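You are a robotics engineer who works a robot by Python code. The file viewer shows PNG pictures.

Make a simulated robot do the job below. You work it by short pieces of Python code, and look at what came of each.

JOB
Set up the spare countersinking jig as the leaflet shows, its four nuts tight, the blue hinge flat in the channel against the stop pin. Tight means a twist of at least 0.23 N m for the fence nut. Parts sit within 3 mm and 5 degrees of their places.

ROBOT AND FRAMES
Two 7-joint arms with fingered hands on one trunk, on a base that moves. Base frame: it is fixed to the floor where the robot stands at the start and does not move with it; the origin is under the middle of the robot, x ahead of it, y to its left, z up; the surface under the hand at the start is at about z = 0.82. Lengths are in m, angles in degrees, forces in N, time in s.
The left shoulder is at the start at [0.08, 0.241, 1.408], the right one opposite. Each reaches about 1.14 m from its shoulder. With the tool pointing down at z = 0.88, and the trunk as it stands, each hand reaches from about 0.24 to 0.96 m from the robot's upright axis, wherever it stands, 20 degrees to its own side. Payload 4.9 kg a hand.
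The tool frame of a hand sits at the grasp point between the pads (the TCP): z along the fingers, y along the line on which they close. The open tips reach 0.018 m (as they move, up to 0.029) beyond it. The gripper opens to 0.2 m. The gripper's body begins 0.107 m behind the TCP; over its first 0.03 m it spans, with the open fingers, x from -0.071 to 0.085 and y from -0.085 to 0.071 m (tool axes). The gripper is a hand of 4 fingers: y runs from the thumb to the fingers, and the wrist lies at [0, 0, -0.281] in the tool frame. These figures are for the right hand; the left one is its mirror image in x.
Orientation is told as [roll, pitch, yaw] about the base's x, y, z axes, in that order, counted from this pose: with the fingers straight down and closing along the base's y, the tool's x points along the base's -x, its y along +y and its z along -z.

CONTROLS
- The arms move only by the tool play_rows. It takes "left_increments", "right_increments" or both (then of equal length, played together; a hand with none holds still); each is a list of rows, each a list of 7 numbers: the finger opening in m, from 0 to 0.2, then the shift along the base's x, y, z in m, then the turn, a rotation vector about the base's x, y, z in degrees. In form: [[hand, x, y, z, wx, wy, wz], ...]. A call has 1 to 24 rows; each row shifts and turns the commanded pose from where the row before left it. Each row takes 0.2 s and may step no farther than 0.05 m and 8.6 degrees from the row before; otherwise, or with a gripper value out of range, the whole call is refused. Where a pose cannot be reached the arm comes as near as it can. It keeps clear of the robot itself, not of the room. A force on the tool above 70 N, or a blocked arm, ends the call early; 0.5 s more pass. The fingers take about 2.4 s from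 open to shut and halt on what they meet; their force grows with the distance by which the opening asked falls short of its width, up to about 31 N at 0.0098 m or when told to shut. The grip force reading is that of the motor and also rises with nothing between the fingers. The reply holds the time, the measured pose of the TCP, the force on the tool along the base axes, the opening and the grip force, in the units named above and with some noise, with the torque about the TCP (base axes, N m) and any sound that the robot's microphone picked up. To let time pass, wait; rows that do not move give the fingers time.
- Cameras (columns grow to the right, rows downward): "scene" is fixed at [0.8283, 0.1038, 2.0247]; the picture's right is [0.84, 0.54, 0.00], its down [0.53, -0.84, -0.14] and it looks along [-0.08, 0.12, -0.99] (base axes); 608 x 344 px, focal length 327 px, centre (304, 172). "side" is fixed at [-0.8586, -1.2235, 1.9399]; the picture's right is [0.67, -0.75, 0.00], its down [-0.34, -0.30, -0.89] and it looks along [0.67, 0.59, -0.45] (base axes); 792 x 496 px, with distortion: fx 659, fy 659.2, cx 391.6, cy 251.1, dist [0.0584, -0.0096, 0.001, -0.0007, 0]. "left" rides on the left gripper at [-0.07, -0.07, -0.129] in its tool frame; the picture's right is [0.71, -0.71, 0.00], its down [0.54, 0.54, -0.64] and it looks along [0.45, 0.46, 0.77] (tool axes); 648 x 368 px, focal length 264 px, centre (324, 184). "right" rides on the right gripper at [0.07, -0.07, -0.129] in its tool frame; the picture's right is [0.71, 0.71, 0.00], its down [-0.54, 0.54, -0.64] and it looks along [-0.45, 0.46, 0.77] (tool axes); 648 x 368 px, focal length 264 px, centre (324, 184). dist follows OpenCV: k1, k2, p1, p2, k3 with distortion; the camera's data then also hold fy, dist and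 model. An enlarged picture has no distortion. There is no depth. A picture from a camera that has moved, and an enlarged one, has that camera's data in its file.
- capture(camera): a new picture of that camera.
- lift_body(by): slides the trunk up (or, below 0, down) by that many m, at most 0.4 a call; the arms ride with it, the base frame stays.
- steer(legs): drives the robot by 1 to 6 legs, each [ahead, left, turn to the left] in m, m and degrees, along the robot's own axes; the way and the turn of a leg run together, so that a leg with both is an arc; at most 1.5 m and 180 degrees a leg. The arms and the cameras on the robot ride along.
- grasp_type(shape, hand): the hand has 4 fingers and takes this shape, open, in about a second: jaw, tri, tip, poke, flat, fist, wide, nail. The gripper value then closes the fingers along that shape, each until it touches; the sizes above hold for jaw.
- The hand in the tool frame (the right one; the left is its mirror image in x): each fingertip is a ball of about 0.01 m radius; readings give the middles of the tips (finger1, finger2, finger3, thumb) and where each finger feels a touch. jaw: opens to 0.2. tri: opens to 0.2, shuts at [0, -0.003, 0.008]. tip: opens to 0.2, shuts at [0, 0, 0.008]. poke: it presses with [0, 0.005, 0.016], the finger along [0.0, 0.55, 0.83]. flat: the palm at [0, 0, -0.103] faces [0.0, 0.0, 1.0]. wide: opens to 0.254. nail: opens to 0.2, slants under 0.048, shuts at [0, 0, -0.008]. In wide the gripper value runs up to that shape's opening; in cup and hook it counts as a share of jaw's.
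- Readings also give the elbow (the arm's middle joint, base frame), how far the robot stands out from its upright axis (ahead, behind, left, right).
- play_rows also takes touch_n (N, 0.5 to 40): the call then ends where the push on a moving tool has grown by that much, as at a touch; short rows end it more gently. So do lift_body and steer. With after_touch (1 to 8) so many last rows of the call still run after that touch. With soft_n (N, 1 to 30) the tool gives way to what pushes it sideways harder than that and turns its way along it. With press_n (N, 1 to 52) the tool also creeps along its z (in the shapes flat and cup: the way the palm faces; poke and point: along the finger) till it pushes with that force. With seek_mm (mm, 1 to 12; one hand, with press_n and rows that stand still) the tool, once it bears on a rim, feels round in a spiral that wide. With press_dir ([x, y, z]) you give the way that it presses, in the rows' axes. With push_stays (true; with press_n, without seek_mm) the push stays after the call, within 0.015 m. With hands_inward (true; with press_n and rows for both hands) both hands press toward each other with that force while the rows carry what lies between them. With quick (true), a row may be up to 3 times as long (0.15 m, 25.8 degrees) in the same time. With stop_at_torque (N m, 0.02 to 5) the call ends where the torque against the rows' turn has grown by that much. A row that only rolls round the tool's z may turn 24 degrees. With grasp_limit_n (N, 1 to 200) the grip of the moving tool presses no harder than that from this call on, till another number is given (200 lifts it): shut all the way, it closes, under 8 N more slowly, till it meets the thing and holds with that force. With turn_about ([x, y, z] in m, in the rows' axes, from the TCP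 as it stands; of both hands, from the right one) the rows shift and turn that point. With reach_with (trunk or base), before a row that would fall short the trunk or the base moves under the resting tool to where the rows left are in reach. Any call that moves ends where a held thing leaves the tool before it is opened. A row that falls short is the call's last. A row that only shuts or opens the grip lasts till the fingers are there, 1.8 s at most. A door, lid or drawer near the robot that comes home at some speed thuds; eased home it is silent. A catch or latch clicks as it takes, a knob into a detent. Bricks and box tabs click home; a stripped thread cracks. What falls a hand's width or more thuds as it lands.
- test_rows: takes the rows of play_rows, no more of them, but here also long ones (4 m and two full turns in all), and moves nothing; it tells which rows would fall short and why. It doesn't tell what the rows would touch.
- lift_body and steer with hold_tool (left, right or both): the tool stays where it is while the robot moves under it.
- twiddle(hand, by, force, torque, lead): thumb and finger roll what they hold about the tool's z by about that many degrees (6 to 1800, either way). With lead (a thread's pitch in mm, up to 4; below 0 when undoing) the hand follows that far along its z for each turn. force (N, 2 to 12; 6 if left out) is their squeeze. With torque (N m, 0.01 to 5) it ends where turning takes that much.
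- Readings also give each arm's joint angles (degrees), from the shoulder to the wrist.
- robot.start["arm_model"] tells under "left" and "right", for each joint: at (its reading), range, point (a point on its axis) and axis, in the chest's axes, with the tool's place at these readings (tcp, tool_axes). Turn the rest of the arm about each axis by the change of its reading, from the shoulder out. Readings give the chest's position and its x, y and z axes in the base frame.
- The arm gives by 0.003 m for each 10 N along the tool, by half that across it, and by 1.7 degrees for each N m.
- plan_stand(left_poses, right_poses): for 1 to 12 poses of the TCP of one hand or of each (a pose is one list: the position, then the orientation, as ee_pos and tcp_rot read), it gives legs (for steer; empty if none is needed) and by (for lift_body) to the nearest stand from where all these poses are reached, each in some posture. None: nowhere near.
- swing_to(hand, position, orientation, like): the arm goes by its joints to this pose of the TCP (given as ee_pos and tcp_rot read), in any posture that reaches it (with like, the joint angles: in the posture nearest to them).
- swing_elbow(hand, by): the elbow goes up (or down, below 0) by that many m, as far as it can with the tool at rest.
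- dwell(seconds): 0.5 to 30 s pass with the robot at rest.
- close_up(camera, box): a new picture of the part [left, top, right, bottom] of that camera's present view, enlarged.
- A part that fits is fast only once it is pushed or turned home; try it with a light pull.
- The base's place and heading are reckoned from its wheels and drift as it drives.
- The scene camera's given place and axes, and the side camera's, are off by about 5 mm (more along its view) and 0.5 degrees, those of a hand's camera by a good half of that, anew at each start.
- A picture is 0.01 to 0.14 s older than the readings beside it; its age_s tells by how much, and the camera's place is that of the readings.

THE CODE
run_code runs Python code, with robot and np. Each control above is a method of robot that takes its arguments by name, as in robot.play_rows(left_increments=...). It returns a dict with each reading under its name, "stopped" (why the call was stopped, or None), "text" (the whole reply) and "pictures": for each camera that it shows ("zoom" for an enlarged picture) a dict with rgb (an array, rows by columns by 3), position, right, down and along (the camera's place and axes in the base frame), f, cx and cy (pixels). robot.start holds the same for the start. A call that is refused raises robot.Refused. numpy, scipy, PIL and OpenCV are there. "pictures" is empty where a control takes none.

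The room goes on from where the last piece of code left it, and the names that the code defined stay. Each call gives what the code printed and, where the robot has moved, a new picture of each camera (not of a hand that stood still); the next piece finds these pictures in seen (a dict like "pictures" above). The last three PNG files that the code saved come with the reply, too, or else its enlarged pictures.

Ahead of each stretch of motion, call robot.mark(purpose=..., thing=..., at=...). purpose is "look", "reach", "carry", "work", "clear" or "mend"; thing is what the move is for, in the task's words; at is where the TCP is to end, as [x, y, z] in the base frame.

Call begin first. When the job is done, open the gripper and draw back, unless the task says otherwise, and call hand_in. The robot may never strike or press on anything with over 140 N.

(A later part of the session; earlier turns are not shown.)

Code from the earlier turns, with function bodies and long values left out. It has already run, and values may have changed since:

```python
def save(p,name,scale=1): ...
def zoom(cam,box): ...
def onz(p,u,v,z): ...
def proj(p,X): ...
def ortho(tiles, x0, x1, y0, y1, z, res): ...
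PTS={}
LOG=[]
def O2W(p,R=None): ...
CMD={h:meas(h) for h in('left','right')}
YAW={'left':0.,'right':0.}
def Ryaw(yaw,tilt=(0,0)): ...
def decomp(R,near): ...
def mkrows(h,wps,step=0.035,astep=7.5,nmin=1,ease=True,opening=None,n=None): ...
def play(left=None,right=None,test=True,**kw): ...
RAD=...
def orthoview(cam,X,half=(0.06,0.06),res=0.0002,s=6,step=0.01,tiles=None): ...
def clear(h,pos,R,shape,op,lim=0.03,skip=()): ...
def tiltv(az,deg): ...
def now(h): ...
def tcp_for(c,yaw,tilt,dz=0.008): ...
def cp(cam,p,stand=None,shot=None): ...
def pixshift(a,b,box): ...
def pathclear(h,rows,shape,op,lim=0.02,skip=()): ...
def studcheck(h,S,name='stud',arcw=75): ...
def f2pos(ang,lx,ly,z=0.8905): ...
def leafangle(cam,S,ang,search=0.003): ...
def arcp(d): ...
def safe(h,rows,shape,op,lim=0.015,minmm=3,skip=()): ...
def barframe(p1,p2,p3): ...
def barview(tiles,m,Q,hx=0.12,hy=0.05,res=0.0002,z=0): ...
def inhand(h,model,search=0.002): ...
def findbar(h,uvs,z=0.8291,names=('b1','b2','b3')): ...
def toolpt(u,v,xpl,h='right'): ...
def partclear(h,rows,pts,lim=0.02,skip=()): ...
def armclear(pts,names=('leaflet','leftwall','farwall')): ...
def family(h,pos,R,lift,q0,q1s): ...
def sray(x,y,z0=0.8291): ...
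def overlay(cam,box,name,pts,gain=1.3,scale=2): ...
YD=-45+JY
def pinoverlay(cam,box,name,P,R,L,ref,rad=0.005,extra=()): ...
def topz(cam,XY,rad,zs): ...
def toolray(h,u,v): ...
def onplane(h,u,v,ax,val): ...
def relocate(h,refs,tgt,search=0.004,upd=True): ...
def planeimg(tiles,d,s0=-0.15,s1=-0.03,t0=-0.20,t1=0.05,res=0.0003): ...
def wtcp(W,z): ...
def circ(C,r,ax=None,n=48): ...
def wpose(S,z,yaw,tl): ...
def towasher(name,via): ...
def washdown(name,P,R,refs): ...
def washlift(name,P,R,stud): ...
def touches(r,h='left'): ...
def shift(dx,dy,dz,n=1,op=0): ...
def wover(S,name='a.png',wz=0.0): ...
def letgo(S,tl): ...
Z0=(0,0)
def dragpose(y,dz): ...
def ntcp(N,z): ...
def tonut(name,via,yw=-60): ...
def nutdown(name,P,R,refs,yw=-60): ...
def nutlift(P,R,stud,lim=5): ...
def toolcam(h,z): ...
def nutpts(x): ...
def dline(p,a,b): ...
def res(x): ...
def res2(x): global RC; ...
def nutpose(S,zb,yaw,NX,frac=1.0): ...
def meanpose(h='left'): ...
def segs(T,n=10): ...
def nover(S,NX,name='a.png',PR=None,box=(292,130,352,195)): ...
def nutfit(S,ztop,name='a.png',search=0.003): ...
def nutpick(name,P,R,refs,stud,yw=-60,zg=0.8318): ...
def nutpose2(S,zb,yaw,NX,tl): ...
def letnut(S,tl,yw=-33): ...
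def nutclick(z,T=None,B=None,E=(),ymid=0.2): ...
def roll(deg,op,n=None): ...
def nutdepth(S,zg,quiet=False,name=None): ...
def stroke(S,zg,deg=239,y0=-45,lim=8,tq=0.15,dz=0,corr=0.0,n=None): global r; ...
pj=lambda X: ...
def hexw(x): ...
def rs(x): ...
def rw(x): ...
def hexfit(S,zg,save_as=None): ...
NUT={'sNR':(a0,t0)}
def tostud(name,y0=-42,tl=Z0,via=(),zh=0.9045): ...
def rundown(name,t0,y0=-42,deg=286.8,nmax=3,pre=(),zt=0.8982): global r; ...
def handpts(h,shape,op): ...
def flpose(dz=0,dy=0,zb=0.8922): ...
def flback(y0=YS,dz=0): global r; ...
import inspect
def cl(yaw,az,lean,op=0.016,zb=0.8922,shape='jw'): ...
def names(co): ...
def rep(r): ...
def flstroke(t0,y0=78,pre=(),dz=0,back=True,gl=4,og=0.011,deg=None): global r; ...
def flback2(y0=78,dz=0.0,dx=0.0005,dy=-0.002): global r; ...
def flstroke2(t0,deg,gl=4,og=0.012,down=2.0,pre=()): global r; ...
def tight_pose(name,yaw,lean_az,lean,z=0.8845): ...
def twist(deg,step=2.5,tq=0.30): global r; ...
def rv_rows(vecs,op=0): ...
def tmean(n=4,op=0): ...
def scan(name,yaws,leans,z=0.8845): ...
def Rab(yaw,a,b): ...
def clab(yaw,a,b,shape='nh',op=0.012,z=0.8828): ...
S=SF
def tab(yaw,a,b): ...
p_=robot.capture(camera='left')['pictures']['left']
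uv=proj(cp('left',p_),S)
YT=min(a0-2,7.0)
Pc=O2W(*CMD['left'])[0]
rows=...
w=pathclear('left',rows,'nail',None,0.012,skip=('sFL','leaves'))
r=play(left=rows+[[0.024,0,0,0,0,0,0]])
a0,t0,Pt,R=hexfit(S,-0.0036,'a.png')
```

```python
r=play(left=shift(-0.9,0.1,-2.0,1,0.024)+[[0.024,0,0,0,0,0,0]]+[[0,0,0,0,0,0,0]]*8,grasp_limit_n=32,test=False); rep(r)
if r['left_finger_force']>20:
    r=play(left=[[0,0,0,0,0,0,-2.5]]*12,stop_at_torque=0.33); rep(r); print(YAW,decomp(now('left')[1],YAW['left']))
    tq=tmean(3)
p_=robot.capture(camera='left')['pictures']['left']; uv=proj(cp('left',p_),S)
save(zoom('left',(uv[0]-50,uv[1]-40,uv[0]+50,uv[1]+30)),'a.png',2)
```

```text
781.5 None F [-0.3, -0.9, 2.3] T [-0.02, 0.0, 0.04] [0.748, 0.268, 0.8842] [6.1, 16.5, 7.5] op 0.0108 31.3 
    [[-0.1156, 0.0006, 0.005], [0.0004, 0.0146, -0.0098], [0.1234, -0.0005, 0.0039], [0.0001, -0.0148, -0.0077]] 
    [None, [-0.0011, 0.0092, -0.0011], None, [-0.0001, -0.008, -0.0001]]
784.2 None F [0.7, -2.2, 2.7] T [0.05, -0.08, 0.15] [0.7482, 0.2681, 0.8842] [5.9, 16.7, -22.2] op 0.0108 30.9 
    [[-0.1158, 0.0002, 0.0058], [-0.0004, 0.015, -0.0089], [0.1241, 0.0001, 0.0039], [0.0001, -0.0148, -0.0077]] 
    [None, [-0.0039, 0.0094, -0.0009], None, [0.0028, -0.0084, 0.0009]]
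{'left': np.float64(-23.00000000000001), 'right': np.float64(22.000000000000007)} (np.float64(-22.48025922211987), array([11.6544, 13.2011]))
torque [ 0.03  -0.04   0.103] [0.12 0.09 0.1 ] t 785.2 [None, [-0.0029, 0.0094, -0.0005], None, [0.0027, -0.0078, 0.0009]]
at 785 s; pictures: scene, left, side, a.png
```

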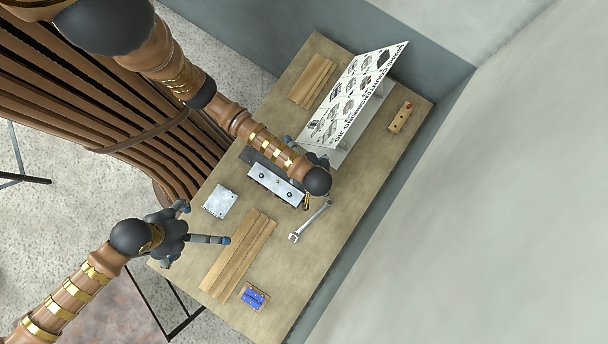

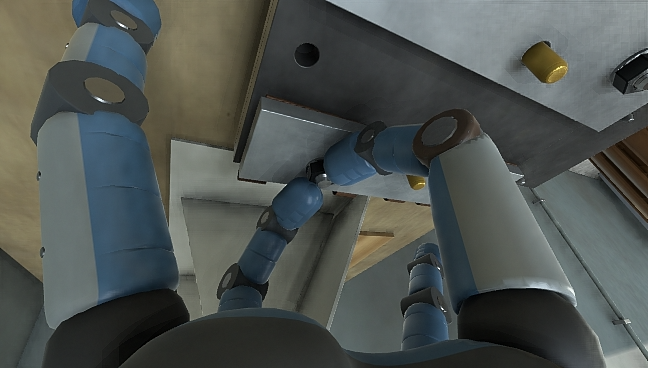

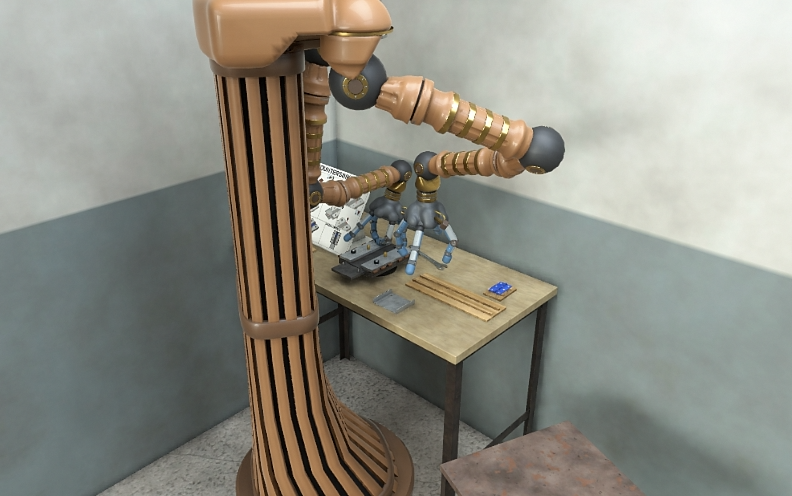

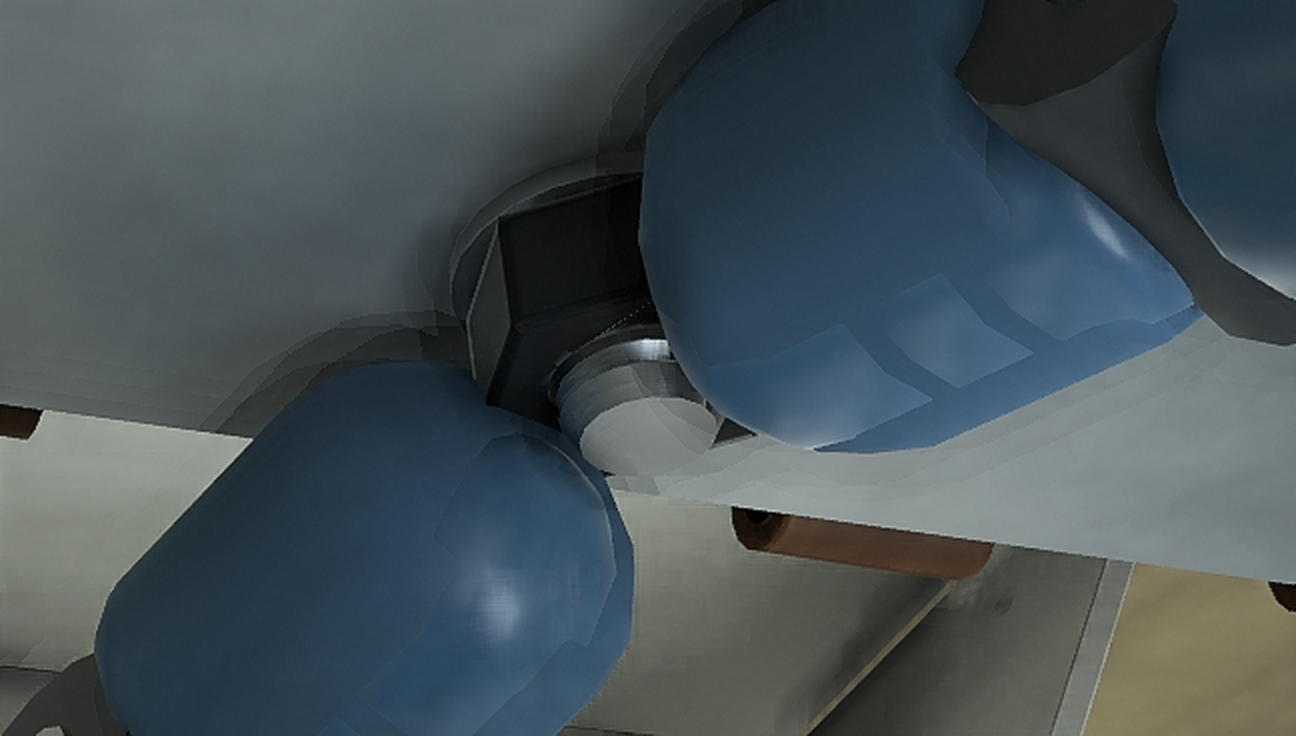

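```python
rows=[[0,0,0,0,0,0,-2.4]]*12
print({a:b for a,b in pathclear('left',rows,'nh',0.012,0.012,skip=('sFL','leaves')).items()})
r=play(left=rows,stop_at_torque=0.26); rep(r); print(YAW,decomp(now('left')[1],YAW['left']))
tq=tmean(3)
p_=robot.capture(camera='left')['pictures']['left']; uv=proj(cp('left',p_),S)
save(zoom('left',(uv[0]-50,uv[1]-40,uv[0]+50,uv[1]+30)),'a.png',2)
```

```text
{('barL', 'tip'): (-2.7, 0), ('spanner', 'idle'): (6.6, 0), ('barL', 'finger'): (6.4, 10), ('jig', 'tip'): (9.7, 0), ('table', 'idle'): (9.8, 0), ('leaflet', 'idle'): (5.9, 11), ('jig', 'idle'): (10.2, 11)}
788.8 None F [1.2, -2.2, 4.8] T [0.04, -0.08, 0.24] [0.7462, 0.2675, 0.8853] [6.3, 16.7, -51.0] op 0.0099 31.4 
    [[-0.1158, 0.0002, 0.0058], [0.0042, 0.0175, -0.0065], [0.1241, 0.0001, 0.0039], [0.0001, -0.0148, -0.0077]] 
    [None, [-0.0012, 0.0114, 0.0019], None, [0.0007, -0.0076, 0.0013]]
{'left': np.float64(-51.79999999999999), 'right': np.float64(22.000000000000007)} (np.float64(-51.24052575548409), array([16.9336,  5.5933]))
torque [ 0.027 -0.047  0.253] [0.24 0.25 0.27] t 790.9 [None, [-0.0024, 0.0109, 0.0027], None, [0.0004, -0.0081, 0.001]]
at 791 s; pictures: scene, left, side, a.png
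```

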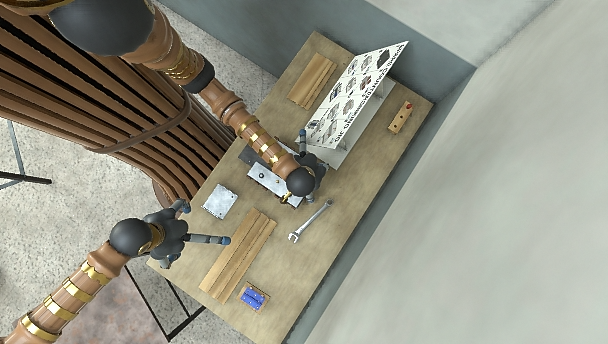

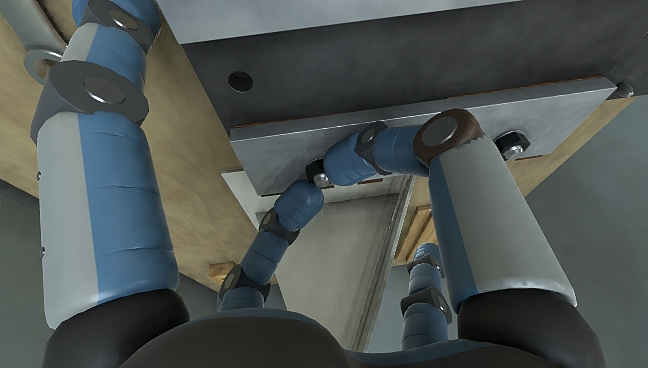

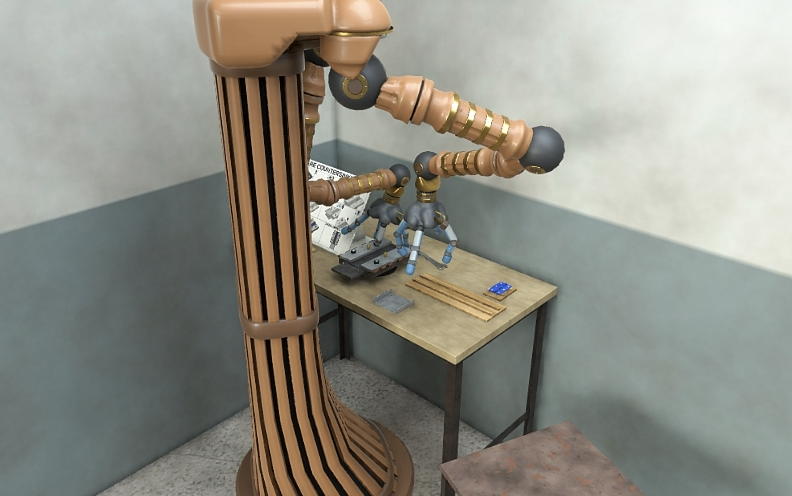

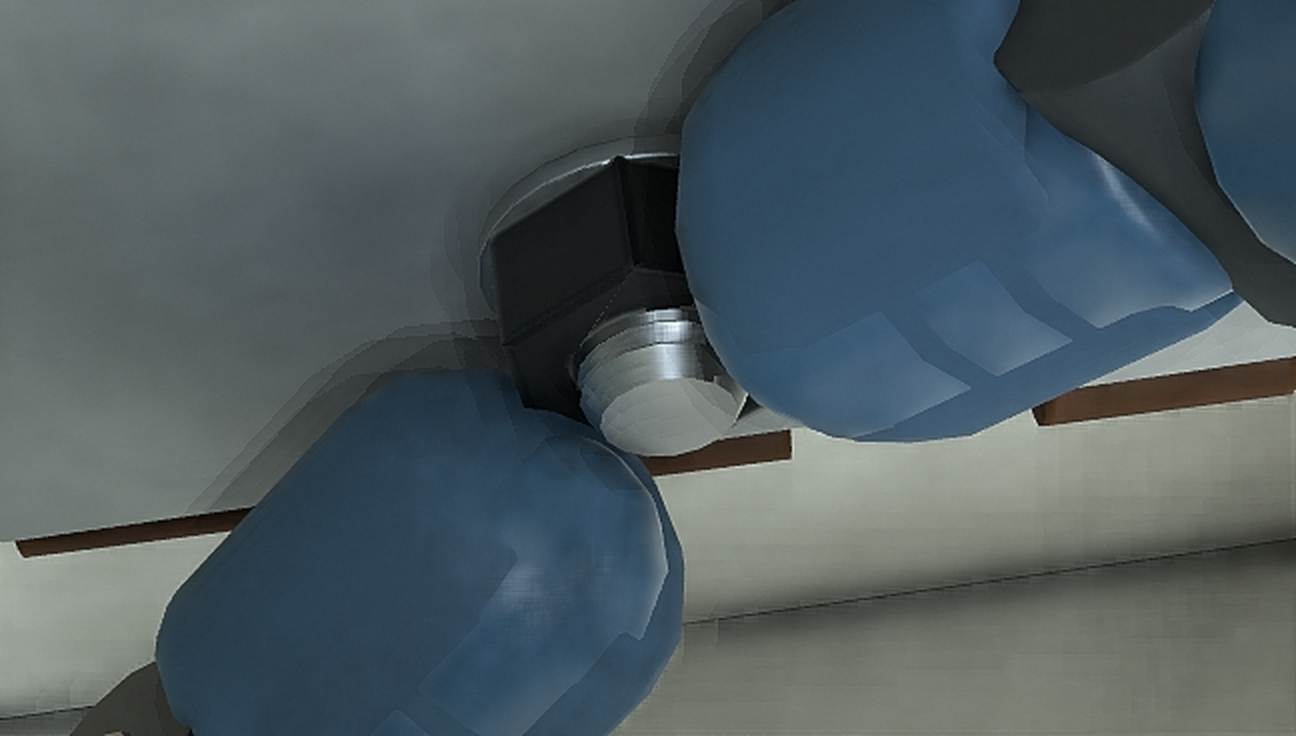

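```python
r=play(left=[[0.024,0,0,0,0,0,0]],test=False); rep(r)
a0,t0,Pt,R=hexfit(S,-0.0036,'a.png'); NUT['sFL']=(a0,t0); print(O2W(*CMD['left'])[0]-S)
YT=a0-60
for a_,b_ in ((8,2),(10,2),(12,2),(12,0),(14,1)):
    print(a_,b_,[(d,)+clab(YT-d,a_,b_) for d in (0,8,14,18,21)])
```

```text
792.8 None F [0.1, -0.2, -0.6] T [-0.01, -0.04, 0.0] [0.7444, 0.2682, 0.885] [6.3, 16.8, -50.8] op 0.0234 0.0 
    [[-0.1447, 0.0009, -0.0126], [0.0002, 0.022, -0.0085], [0.1408, -0.0005, -0.0091], [-0.0002, -0.0216, -0.008]] 
    None
nut top - stud top -2.98 mm (lateral -0.15) q 0.86 0.50  hand-stud [-0.9  -1.21] z 0.8845
hex corner az 34.0  top -3.79  score 3.62
[-0.0016  0.0002 -0.0086]
8 2 [(0, 'leaflet', 'palm', 3.8), (8, 'leaflet', 'palm', 5.2), (14, 'leaflet', 'palm', 5.8), (18, 'leaflet', 'palm', 6.8), (21, 'leaflet', 'idle', 3.6)]
10 2 [(0, 'leaflet', 'palm', 5.9), (8, 'leaflet', 'palm', 7.9), (14, 'leaflet', 'palm', 8.7), (18, 'leaflet', 'idle', 9.2), (21, 'leaflet', 'idle', 5.4)]
12 2 [(0, 'leaflet', 'palm', 7.9), (8, 'leaflet', 'palm', 10.2), (14, 'barL', 'finger', 11.4), (18, 'leaflet', 'idle', 10.9), (21, 'leaflet', 'idle', 7.2)]
12 0 [(0, 'leaflet', 'palm', 5.0), (8, 'leaflet', 'palm', 7.3), (14, 'leaflet', 'palm', 9.2), (18, 'leaflet', 'palm', 9.9), (21, 'leaflet', 'idle', 7.0)]
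14 1 [(0, 'leaflet', 'palm', 9.2), (8, 'leaflet', 'palm', 11.4), (14, 'barL', 'finger', 12.0), (18, 'barL', 'finger', 11.8), (21, 'leaflet', 'idle', 8.7)]
at 793 s; pictures: scene, left, side, a.png
```

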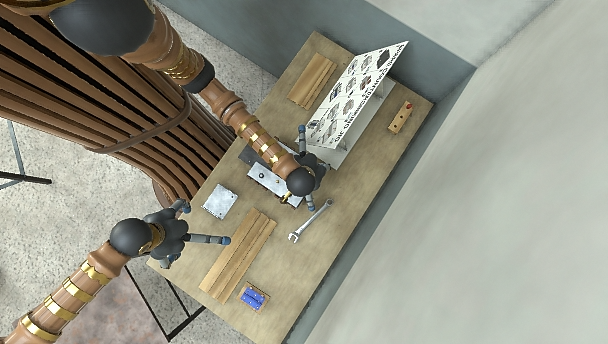

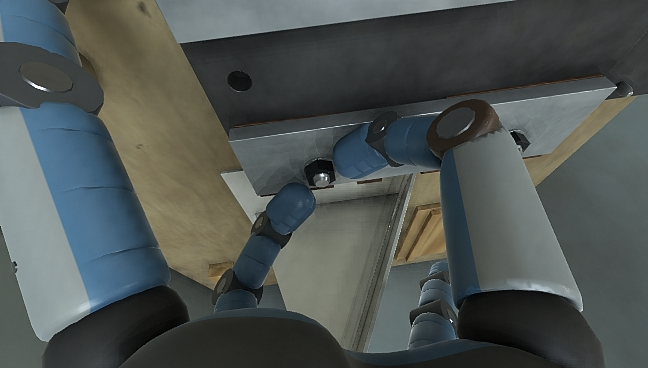

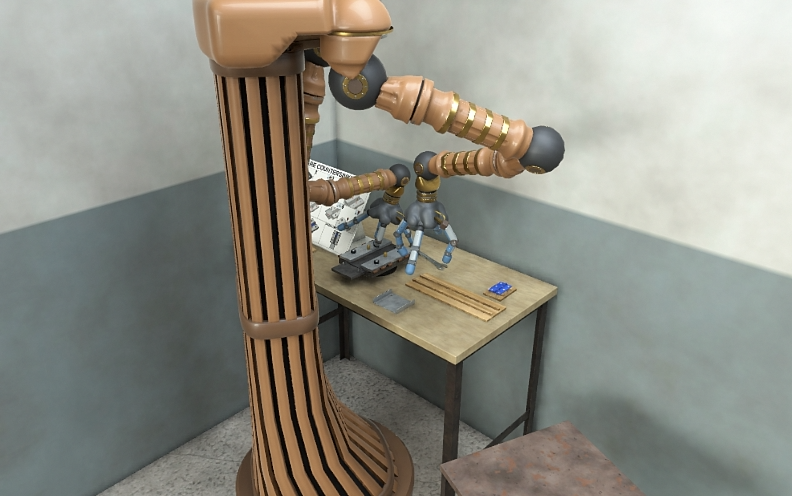

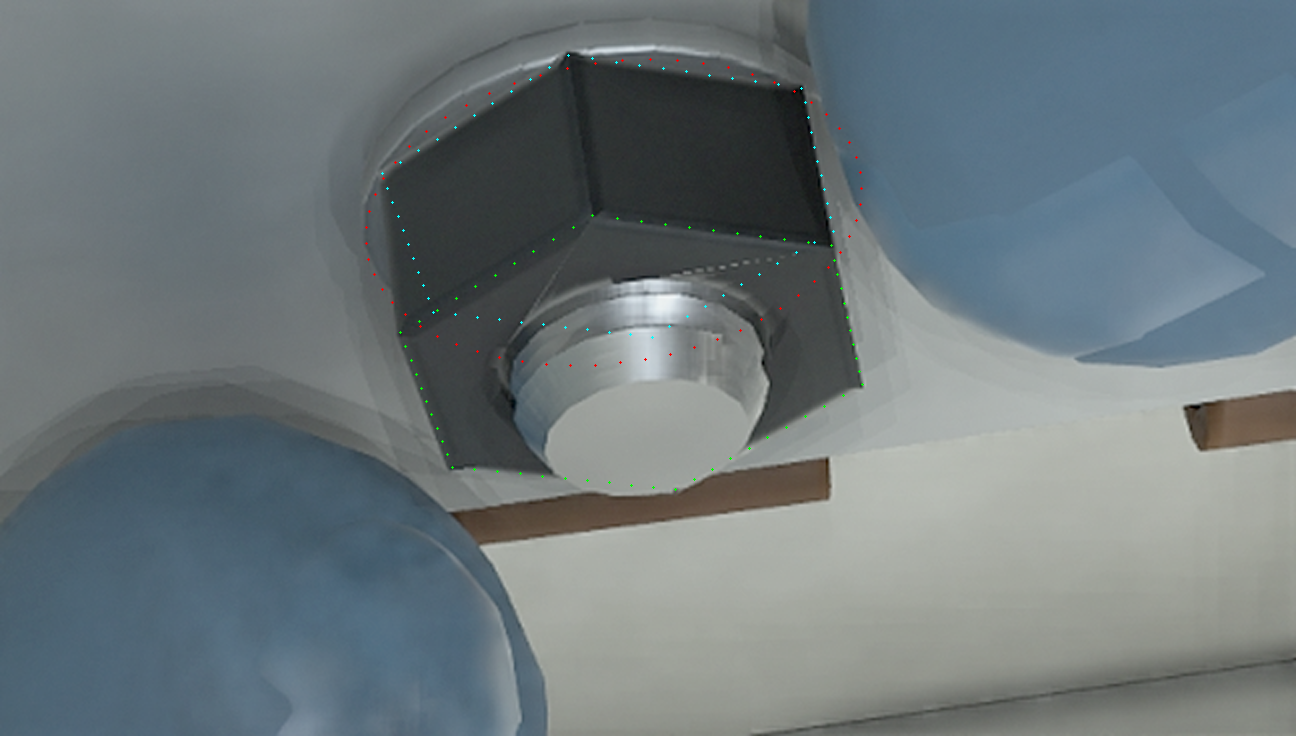

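```python
Pc=np.array([S[0]-0.0006,S[1]+0.0002,0.8822])
rows=mkrows('left',[(Pc,YT,tab(YT,10,2),0.024)],step=0.02,astep=7,ease='soft')
print(len(rows),pathclear('left',rows,'nail',None,0.012,skip=('sFL','leaves')))
r=play(left=rows+[[0.024,0,0,0,0,0,0]]); rep(r)
a0,t0,Pt,R=hexfit(S,-0.0036,'a.png'); e=(np.array([S[0],S[1],0.8828])-Pt)*1000; print(e,decomp(R,YT))
if np.abs(e).max()<4:
    r=play(left=shift(*(0.8*e),1,0.024)+[[0,0,0,0,0,0,0]]*8,grasp_limit_n=32,test=False); rep(r)
    if r['left_finger_force']>24:
        r=play(left=[[0,0,0,0,0,0,-2]]*7,stop_at_torque=0.37); rep(r); print(YAW,decomp(now('left')[1],YAW['left']))
        tq=tmean(3)
p_=robot.capture(camera='left')['pictures']['left']; uv=proj(cp('left',p_),S)
save(zoom('left',(uv[0]-50,uv[1]-40,uv[0]+50,uv[1]+30)),'a.png',2)
```

```text
6 {('barL', 'tip'): (-3.2, 0), ('barL', 'finger'): (6.4, 0), ('jig', 'tip'): (9.2, 0), ('leaflet', 'palm'): (5.7, 5)}
794.3 None F [0.0, 0.5, -0.5] T [-0.01, -0.01, 0.02] [0.7469, 0.2681, 0.8835] [1.6, 10.2, -26.3] op 0.0233 0.0 
    [[-0.1454, 0.0, -0.0134], [0.0002, 0.022, -0.0085], [0.1465, -0.0006, -0.0128], [-0.0002, -0.0216, -0.008]] 
    None
nut top - stud top -2.88 mm (lateral -0.17) q 0.99 0.53  hand-stud [ 0.59 -0.18] z 0.8836
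hex corner az 34.5  top -3.72  score 4.31
[-0.5917  0.1831 -0.8049] (np.float64(-25.868326753495438), array([5.8802, 8.4804]))
796.8 None F [-1.2, -0.6, 2.5] T [-0.01, -0.02, -0.04] [0.7466, 0.2681, 0.8834] [1.5, 10.2, -26.6] op 0.0103 31.0 
    [[-0.1159, -0.0002, 0.0061], [-0.0001, 0.0144, -0.0077], [0.1162, -0.0002, 0.0055], [-0.0002, -0.0149, -0.008]] 
    [None, [-0.0001, 0.0082, -0.0009], None, [-0.001, -0.0092, -0.0021]]
799.7 None F [3.4, 0.1, 3.1] T [0.06, -0.03, 0.29] [0.7473, 0.269, 0.8835] [1.8, 10.0, -40.1] op 0.01 31.1 
    [[-0.1151, 0.0, 0.0053], [0.0027, 0.0162, -0.0066], [0.1162, -0.0002, 0.0055], [-0.0002, -0.0149, -0.008]] 
    [None, [-0.0019, 0.0098, 0.0002], None, [0.0037, -0.009, 0.001]]
{'left': np.float64(-39.99999999999998), 'right': np.float64(22.000000000000007)} (np.float64(-39.41197231383495), array([7.6654, 6.6068]))
torque [ 0.067 -0.057  0.327] [0.31 0.34 0.33] t 801.3 [None, [-0.0028, 0.0101, 0.001], None, [0.0024, -0.0093, 0.0011]]
at 801 s; pictures: scene, left, side, a.png
```

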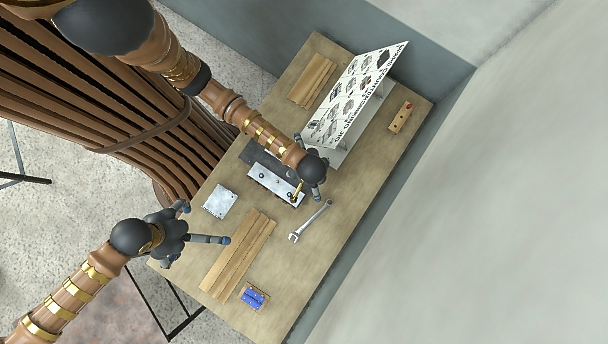

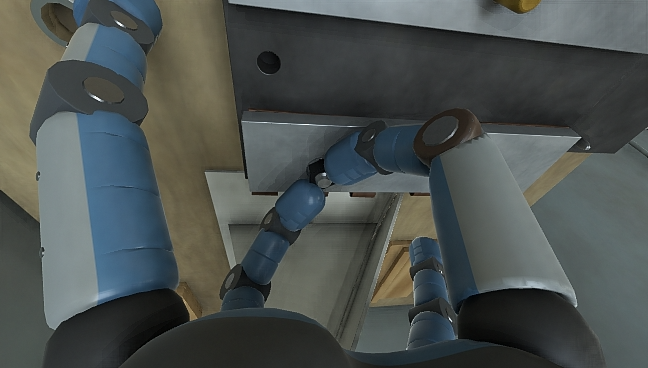

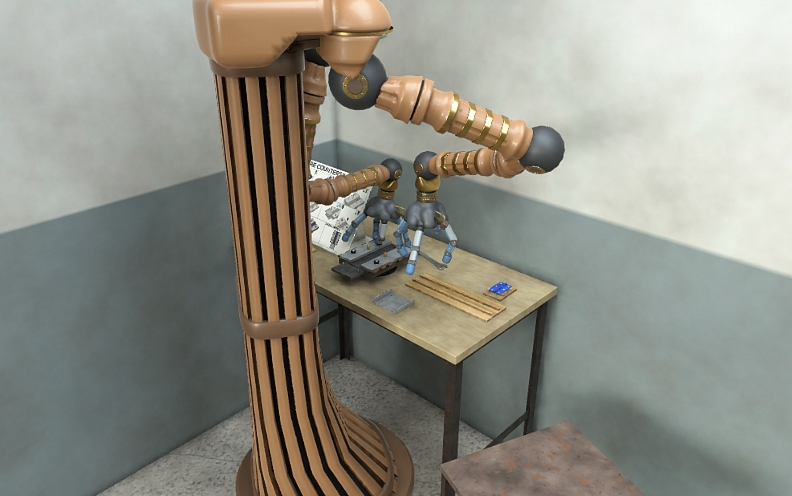

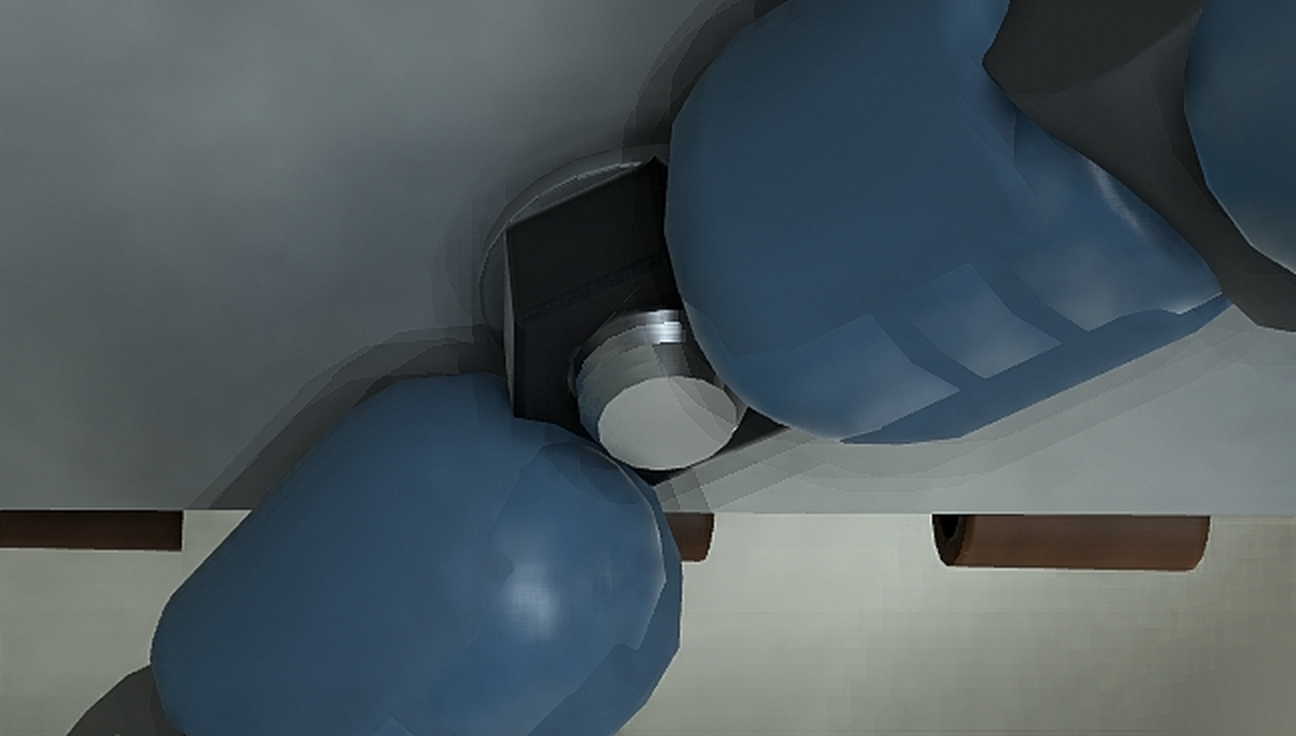

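```python
r=play(left=[[0.026,0,0,0,0,0,0]],test=False); rep(r)
a0,t0,Pt,R=hexfit(S,-0.0036); NUT['sFL']=(a0,t0); print(NUT)
pr_=robot.capture(camera='right')['pictures']['right']; save(pr_,'a.png',2)
uv=proj(cp('right',pr_),np.array([0.533,0,0.825])); print(uv)
z_=zoom('right',(uv[0]-85,uv[1]-50,uv[0]+85,uv[1]+50)); save(z_,'b.png',2)
for L in LOG:
    for h in ('left','right'):
        if L[h+'_shape']=='tip' and L[h+'_finger_force']>3 and L.get(h+'_touch'):
            print(L['t'],h,L[h+'_opening'],L[h+'_finger_force'],L[h+'_fingertips'])
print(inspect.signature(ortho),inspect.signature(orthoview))
```

```text
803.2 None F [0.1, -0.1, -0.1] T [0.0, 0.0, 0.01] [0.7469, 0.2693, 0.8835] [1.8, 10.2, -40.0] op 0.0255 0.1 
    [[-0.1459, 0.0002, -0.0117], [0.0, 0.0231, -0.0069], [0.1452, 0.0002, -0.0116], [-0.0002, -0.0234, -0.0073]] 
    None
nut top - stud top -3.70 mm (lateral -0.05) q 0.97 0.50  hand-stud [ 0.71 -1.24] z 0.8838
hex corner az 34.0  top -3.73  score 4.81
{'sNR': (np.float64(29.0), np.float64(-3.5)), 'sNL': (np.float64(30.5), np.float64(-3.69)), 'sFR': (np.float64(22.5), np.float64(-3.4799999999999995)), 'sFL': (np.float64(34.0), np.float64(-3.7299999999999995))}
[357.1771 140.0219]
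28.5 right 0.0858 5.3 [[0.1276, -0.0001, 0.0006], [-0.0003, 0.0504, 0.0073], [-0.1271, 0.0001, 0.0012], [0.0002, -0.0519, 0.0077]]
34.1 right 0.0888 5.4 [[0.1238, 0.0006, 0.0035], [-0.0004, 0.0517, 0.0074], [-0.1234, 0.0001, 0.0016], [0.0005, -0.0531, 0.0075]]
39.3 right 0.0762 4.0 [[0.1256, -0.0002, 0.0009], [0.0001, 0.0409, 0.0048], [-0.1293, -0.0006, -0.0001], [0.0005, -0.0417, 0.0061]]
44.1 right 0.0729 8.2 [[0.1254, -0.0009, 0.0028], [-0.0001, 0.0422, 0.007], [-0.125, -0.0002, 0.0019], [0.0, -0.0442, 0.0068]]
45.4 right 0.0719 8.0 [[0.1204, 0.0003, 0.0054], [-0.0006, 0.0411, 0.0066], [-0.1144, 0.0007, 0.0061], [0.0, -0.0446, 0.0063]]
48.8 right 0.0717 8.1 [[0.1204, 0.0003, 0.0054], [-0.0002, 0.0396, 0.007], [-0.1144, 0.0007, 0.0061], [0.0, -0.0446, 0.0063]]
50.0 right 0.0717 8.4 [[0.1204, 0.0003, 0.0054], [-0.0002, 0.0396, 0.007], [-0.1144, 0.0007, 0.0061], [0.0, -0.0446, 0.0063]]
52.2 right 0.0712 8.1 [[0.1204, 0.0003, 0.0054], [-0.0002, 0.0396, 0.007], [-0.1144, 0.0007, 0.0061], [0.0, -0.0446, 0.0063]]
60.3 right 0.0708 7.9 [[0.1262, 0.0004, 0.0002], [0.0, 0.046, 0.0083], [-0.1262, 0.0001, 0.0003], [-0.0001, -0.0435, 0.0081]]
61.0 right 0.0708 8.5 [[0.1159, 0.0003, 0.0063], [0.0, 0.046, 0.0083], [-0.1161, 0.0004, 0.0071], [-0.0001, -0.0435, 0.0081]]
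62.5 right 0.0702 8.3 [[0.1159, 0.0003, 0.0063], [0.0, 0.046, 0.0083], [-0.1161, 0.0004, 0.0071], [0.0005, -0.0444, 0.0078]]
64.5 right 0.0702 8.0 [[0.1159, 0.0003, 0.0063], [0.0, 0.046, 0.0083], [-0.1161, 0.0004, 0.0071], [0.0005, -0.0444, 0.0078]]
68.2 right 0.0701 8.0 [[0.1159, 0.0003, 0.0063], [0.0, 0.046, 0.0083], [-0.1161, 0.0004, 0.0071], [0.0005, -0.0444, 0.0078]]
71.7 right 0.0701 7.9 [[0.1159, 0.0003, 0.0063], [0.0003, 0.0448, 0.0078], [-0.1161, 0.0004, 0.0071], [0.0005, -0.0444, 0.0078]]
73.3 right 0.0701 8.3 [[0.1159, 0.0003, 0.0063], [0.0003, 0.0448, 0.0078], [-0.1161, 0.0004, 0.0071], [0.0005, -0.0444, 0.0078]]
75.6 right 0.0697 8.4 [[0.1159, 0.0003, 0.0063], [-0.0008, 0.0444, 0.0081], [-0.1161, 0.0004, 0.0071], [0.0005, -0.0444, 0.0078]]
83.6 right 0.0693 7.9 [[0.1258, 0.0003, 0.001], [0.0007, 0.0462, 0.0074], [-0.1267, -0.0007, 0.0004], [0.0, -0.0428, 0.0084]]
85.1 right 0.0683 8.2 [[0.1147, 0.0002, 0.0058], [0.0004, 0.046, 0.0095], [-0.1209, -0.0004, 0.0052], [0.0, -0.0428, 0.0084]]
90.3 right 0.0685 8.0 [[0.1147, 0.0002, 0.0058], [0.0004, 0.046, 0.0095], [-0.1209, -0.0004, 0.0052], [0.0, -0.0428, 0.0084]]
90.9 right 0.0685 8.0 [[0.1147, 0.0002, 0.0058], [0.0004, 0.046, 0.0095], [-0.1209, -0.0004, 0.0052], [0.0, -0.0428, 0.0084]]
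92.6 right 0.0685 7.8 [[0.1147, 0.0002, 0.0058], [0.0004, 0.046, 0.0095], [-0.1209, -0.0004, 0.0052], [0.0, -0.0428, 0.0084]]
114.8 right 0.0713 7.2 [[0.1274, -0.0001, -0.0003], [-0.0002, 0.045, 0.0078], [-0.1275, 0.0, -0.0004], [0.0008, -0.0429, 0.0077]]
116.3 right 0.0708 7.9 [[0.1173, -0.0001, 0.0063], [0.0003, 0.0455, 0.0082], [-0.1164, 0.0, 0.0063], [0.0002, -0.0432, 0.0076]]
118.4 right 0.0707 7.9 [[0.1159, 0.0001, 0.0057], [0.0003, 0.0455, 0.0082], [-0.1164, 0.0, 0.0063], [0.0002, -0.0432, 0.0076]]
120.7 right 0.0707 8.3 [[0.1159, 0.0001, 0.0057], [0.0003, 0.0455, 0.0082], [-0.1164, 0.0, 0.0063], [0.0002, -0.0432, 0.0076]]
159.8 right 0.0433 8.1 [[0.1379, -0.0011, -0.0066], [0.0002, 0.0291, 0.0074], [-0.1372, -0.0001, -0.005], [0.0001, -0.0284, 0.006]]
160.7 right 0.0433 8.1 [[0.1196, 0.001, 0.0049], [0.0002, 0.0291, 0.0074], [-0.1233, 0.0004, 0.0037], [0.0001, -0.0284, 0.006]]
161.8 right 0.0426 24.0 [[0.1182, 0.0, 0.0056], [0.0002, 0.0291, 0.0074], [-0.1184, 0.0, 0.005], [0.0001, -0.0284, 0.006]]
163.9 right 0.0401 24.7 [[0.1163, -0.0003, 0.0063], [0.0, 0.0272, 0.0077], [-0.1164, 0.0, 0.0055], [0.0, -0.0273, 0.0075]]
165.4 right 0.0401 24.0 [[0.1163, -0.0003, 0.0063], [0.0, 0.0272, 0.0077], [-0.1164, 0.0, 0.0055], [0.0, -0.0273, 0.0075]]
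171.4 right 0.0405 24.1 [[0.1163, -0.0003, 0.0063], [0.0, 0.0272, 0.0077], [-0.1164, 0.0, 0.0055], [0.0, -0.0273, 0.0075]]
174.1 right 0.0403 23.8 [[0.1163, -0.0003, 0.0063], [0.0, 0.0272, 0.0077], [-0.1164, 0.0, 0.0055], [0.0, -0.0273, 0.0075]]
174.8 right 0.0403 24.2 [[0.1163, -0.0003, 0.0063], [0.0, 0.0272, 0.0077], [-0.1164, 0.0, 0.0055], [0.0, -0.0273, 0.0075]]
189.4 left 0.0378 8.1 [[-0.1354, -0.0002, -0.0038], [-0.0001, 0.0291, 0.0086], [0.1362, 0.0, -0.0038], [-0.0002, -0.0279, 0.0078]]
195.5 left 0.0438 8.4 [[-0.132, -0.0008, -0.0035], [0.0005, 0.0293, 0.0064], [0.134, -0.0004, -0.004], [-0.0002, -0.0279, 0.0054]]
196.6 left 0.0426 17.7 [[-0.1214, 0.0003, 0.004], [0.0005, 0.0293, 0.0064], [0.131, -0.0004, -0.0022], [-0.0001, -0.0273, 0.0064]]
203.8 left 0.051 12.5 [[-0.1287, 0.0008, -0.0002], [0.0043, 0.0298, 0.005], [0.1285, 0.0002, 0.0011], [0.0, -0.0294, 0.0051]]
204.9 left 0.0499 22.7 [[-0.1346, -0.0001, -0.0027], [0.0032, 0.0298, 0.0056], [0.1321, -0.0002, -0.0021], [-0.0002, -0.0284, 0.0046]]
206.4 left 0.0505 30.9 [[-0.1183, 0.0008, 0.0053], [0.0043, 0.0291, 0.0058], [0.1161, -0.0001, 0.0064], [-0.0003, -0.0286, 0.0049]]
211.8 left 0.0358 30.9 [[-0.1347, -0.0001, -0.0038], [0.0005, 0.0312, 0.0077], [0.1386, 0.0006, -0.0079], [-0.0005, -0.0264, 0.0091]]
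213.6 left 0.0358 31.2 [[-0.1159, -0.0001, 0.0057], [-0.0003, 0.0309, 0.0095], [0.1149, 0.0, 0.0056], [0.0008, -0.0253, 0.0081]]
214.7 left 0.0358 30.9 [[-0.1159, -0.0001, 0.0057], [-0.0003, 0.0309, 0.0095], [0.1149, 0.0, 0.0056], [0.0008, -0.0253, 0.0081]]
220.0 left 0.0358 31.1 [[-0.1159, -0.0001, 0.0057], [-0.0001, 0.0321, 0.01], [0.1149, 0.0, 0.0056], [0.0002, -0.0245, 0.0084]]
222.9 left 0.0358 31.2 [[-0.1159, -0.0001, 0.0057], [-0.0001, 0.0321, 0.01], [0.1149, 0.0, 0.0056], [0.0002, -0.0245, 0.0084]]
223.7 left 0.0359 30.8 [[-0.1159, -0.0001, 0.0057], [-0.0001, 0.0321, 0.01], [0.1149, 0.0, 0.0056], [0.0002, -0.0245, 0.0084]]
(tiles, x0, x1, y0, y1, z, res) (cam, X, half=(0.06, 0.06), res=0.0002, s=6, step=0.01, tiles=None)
at 803 s; pictures: scene, left, side, a.png, b.png
```

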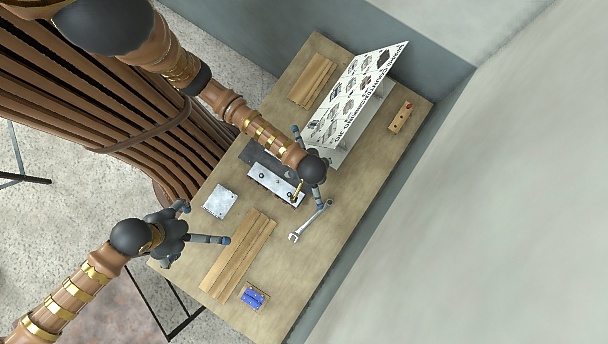

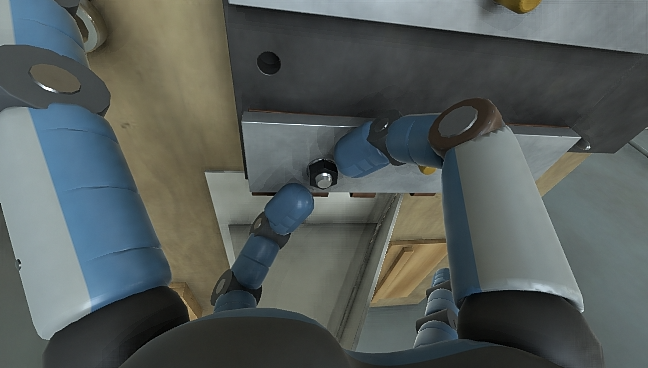

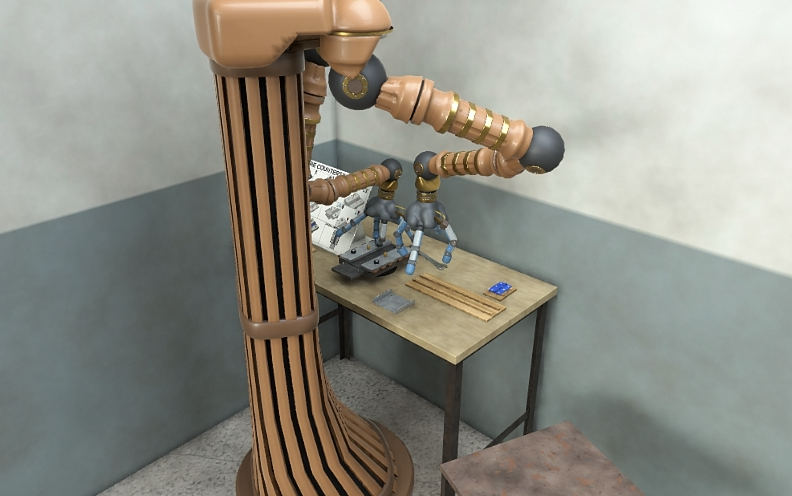

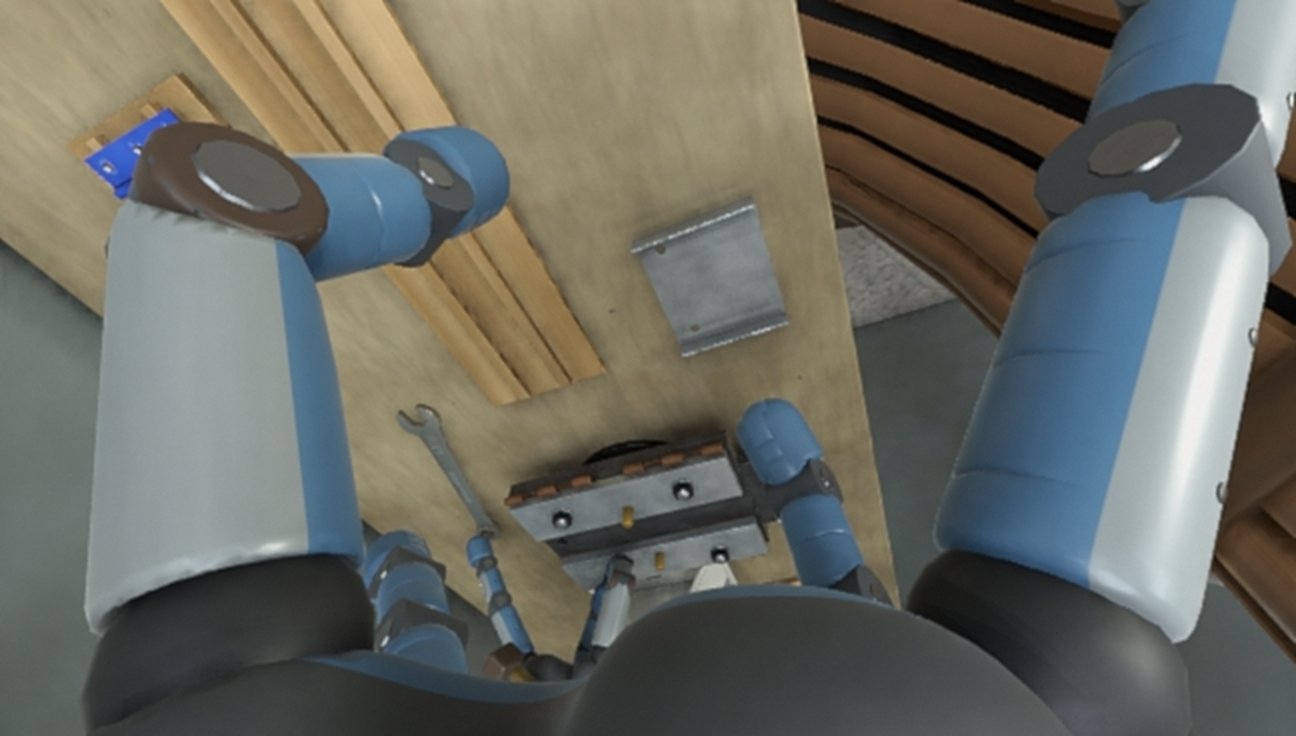

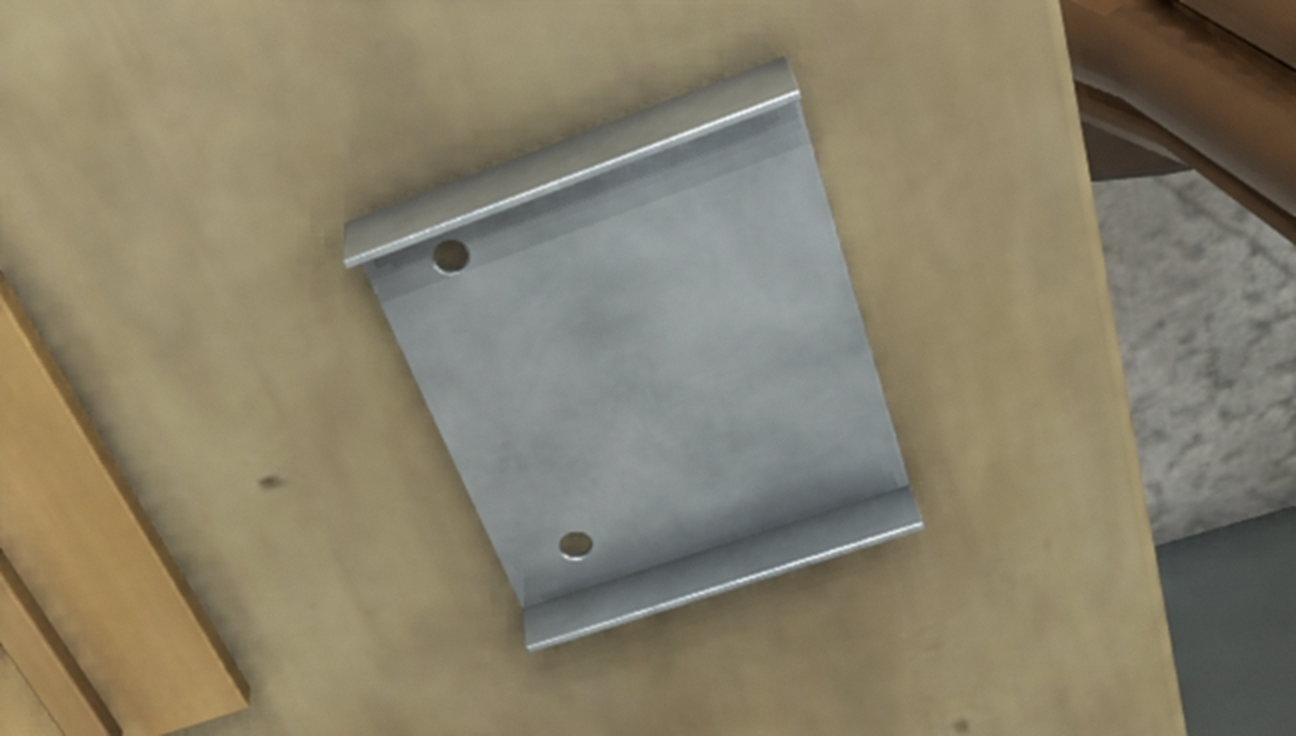

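```python
pc_=cp('right',z_); ZT=0.8194
def at(u,v,z): return onz(pc_,(u-0.5)/2,(v-0.5)/2,z)
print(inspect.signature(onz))
for n_,(u_,v_) in dict(nb1=(345,225),nb2=(787,59),edge1=(1060,0),edge2=(1185,736)).items(): print(n_,np.round(at(u_,v_,ZT),4))
for zf in (0.8209,):
    for n_,(u_,v_) in dict(fb1=(524,607),fb2=(907,487),hR=(451,256),hL=(576,544)).items(): print(n_,np.round(at(u_,v_,zf),4))
for zt in (0.833,0.835,0.837,0.839):
    print(zt,[np.round(at(u_,v_,zt)[:2],4) for u_,v_ in ((346,265),(800,94),(529,650),(922,525))])
print({k:np.round(PTS[k],4) for k in ('tL','tR','pL','pR','red','hS') if k in PTS},{k:RAD.get(k) for k in ('tL','tR','pL','pR','red','hS')},sorted(PTS))
```

```text
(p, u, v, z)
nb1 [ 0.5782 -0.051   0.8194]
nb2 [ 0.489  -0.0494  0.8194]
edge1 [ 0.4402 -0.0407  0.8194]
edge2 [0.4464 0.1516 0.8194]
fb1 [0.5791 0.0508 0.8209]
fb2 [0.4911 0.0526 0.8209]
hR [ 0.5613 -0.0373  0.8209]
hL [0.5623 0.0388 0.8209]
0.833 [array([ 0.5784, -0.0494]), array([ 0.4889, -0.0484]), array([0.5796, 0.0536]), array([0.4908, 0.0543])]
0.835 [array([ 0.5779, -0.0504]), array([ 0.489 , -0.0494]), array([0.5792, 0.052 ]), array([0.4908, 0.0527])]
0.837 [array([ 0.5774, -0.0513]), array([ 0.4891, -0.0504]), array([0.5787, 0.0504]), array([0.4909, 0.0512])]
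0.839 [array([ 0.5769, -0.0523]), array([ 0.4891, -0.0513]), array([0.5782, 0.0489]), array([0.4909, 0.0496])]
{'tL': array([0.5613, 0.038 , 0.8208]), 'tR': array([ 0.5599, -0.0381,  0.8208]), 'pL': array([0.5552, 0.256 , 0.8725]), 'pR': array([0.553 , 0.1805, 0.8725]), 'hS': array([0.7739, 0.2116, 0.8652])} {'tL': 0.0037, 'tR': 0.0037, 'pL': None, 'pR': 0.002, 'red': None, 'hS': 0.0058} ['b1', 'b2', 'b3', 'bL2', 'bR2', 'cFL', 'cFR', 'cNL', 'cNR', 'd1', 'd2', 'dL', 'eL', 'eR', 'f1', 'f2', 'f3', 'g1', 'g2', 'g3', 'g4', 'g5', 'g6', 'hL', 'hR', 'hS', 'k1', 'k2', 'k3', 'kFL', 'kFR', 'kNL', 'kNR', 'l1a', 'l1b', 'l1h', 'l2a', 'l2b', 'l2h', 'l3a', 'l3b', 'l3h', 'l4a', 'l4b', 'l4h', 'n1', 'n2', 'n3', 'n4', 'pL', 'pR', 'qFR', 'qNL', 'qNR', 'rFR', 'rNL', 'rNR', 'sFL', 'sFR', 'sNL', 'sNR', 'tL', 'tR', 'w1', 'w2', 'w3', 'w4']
at 803 s; pictures: none, as the robot has not moved
```

```python
TC=np.array([0.5343,0.0008]); TYAW=-0.9; TTR=tiltv(180+TYAW,6); OT=0.122
PL0=O2W(*CMD['left'])[0]; tl0=decomp(O2W(*CMD['left'])[1],YAW['left'])[1]
rowsL=mkrows('left',[(PL0+[0.001,-0.003,0.016],-40,tl0,0.028),(PL0+[0.02,-0.035,0.042],-42,tl0*0.6,0.05),((0.815,0.195,0.955),YD,Z0,0.12)],step=0.03,astep=8,ease='soft',n=9)
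print('L',pathclear('left',rowsL,'nail',None,0.02,skip=('leaves',)))
print(clear('left',np.array([0.815,0.195,0.955]),Ryaw(YD,Z0),'jaw',0.2,0.05))
PH=tcp_for([TC[0],TC[1],0.868],TYAW,TTR)
rowsR=mkrows('right',[((0.536,-0.035,0.94),5,tiltv(180,4),OT),(PH,TYAW,TTR,OT)],step=0.035,astep=8,ease='soft',n=9)
print('R',[round(np.linalg.norm(x[1:4]),3) for x in rowsR],pathclear('right',rowsR,'tip',None,0.03))
print(robot.test_rows(left_increments=rowsL,right_increments=rowsR)['text'])
down=[[OT,0,0,-0.035,0,0,0]]
print(robot.test_rows(right_increments=rowsR+down)['text'])
print(clear('right',PH-[0,0,0.0345],Ryaw(TYAW,TTR),'tip',OT,0.02))
print(clear('right',PH-[0,0,0.0345],Ryaw(TYAW,TTR),'held',0.1,0.02))
```

```text
L {('barL', 'tip'): (3.3, 0), ('sFL', 'tip'): (3.4, 0), ('leaflet', 'palm'): (8.4, 0), ('jig', 'tip'): (15.7, 0), ('barL', 'finger'): (16.0, 0), ('leaflet', 'idle'): (19.0, 7)}
[('sFL', 'tip', 44.3), ('leaflet', 'finger', 46.2), ('leaflet', 'tip', 46.7)]
R [np.float64(0.007), np.float64(0.017), np.float64(0.027), np.float64(0.035), np.float64(0.035), np.float64(0.035), np.float64(0.026), np.float64(0.017), np.float64(0.007)] {('tray', 'tip'): (24.4, 8)}
every row is in reach
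left fingertips at the last pose, as now bent (base frame): [[0.917, 0.085, 0.969], [0.835, 0.207, 0.964], [0.72, 0.298, 0.969], [0.802, 0.176, 0.965]]
right fingertips at the last pose, as now bent (base frame): [[0.388, 0.006, 0.872], [0.535, 0.066, 0.868], [0.675, -0.002, 0.902], [0.532, -0.063, 0.867]]
every row is in reach
right fingertips at the last pose, as now bent (base frame): [[0.388, 0.006, 0.837], [0.535, 0.066, 0.833], [0.675, -0.002, 0.867], [0.532, -0.063, 0.832]]
[('table', 'tip', 1.5), ('tray', 'tip', 6.7)]
[('tray', 'tip', -4.3), ('rack', 'idle', 0.0), ('table', 'tip', 1.5), ('tray', 'finger', 15.2), ('table', 'idle', 16.0)]
at 803 s; pictures: scene, side
```

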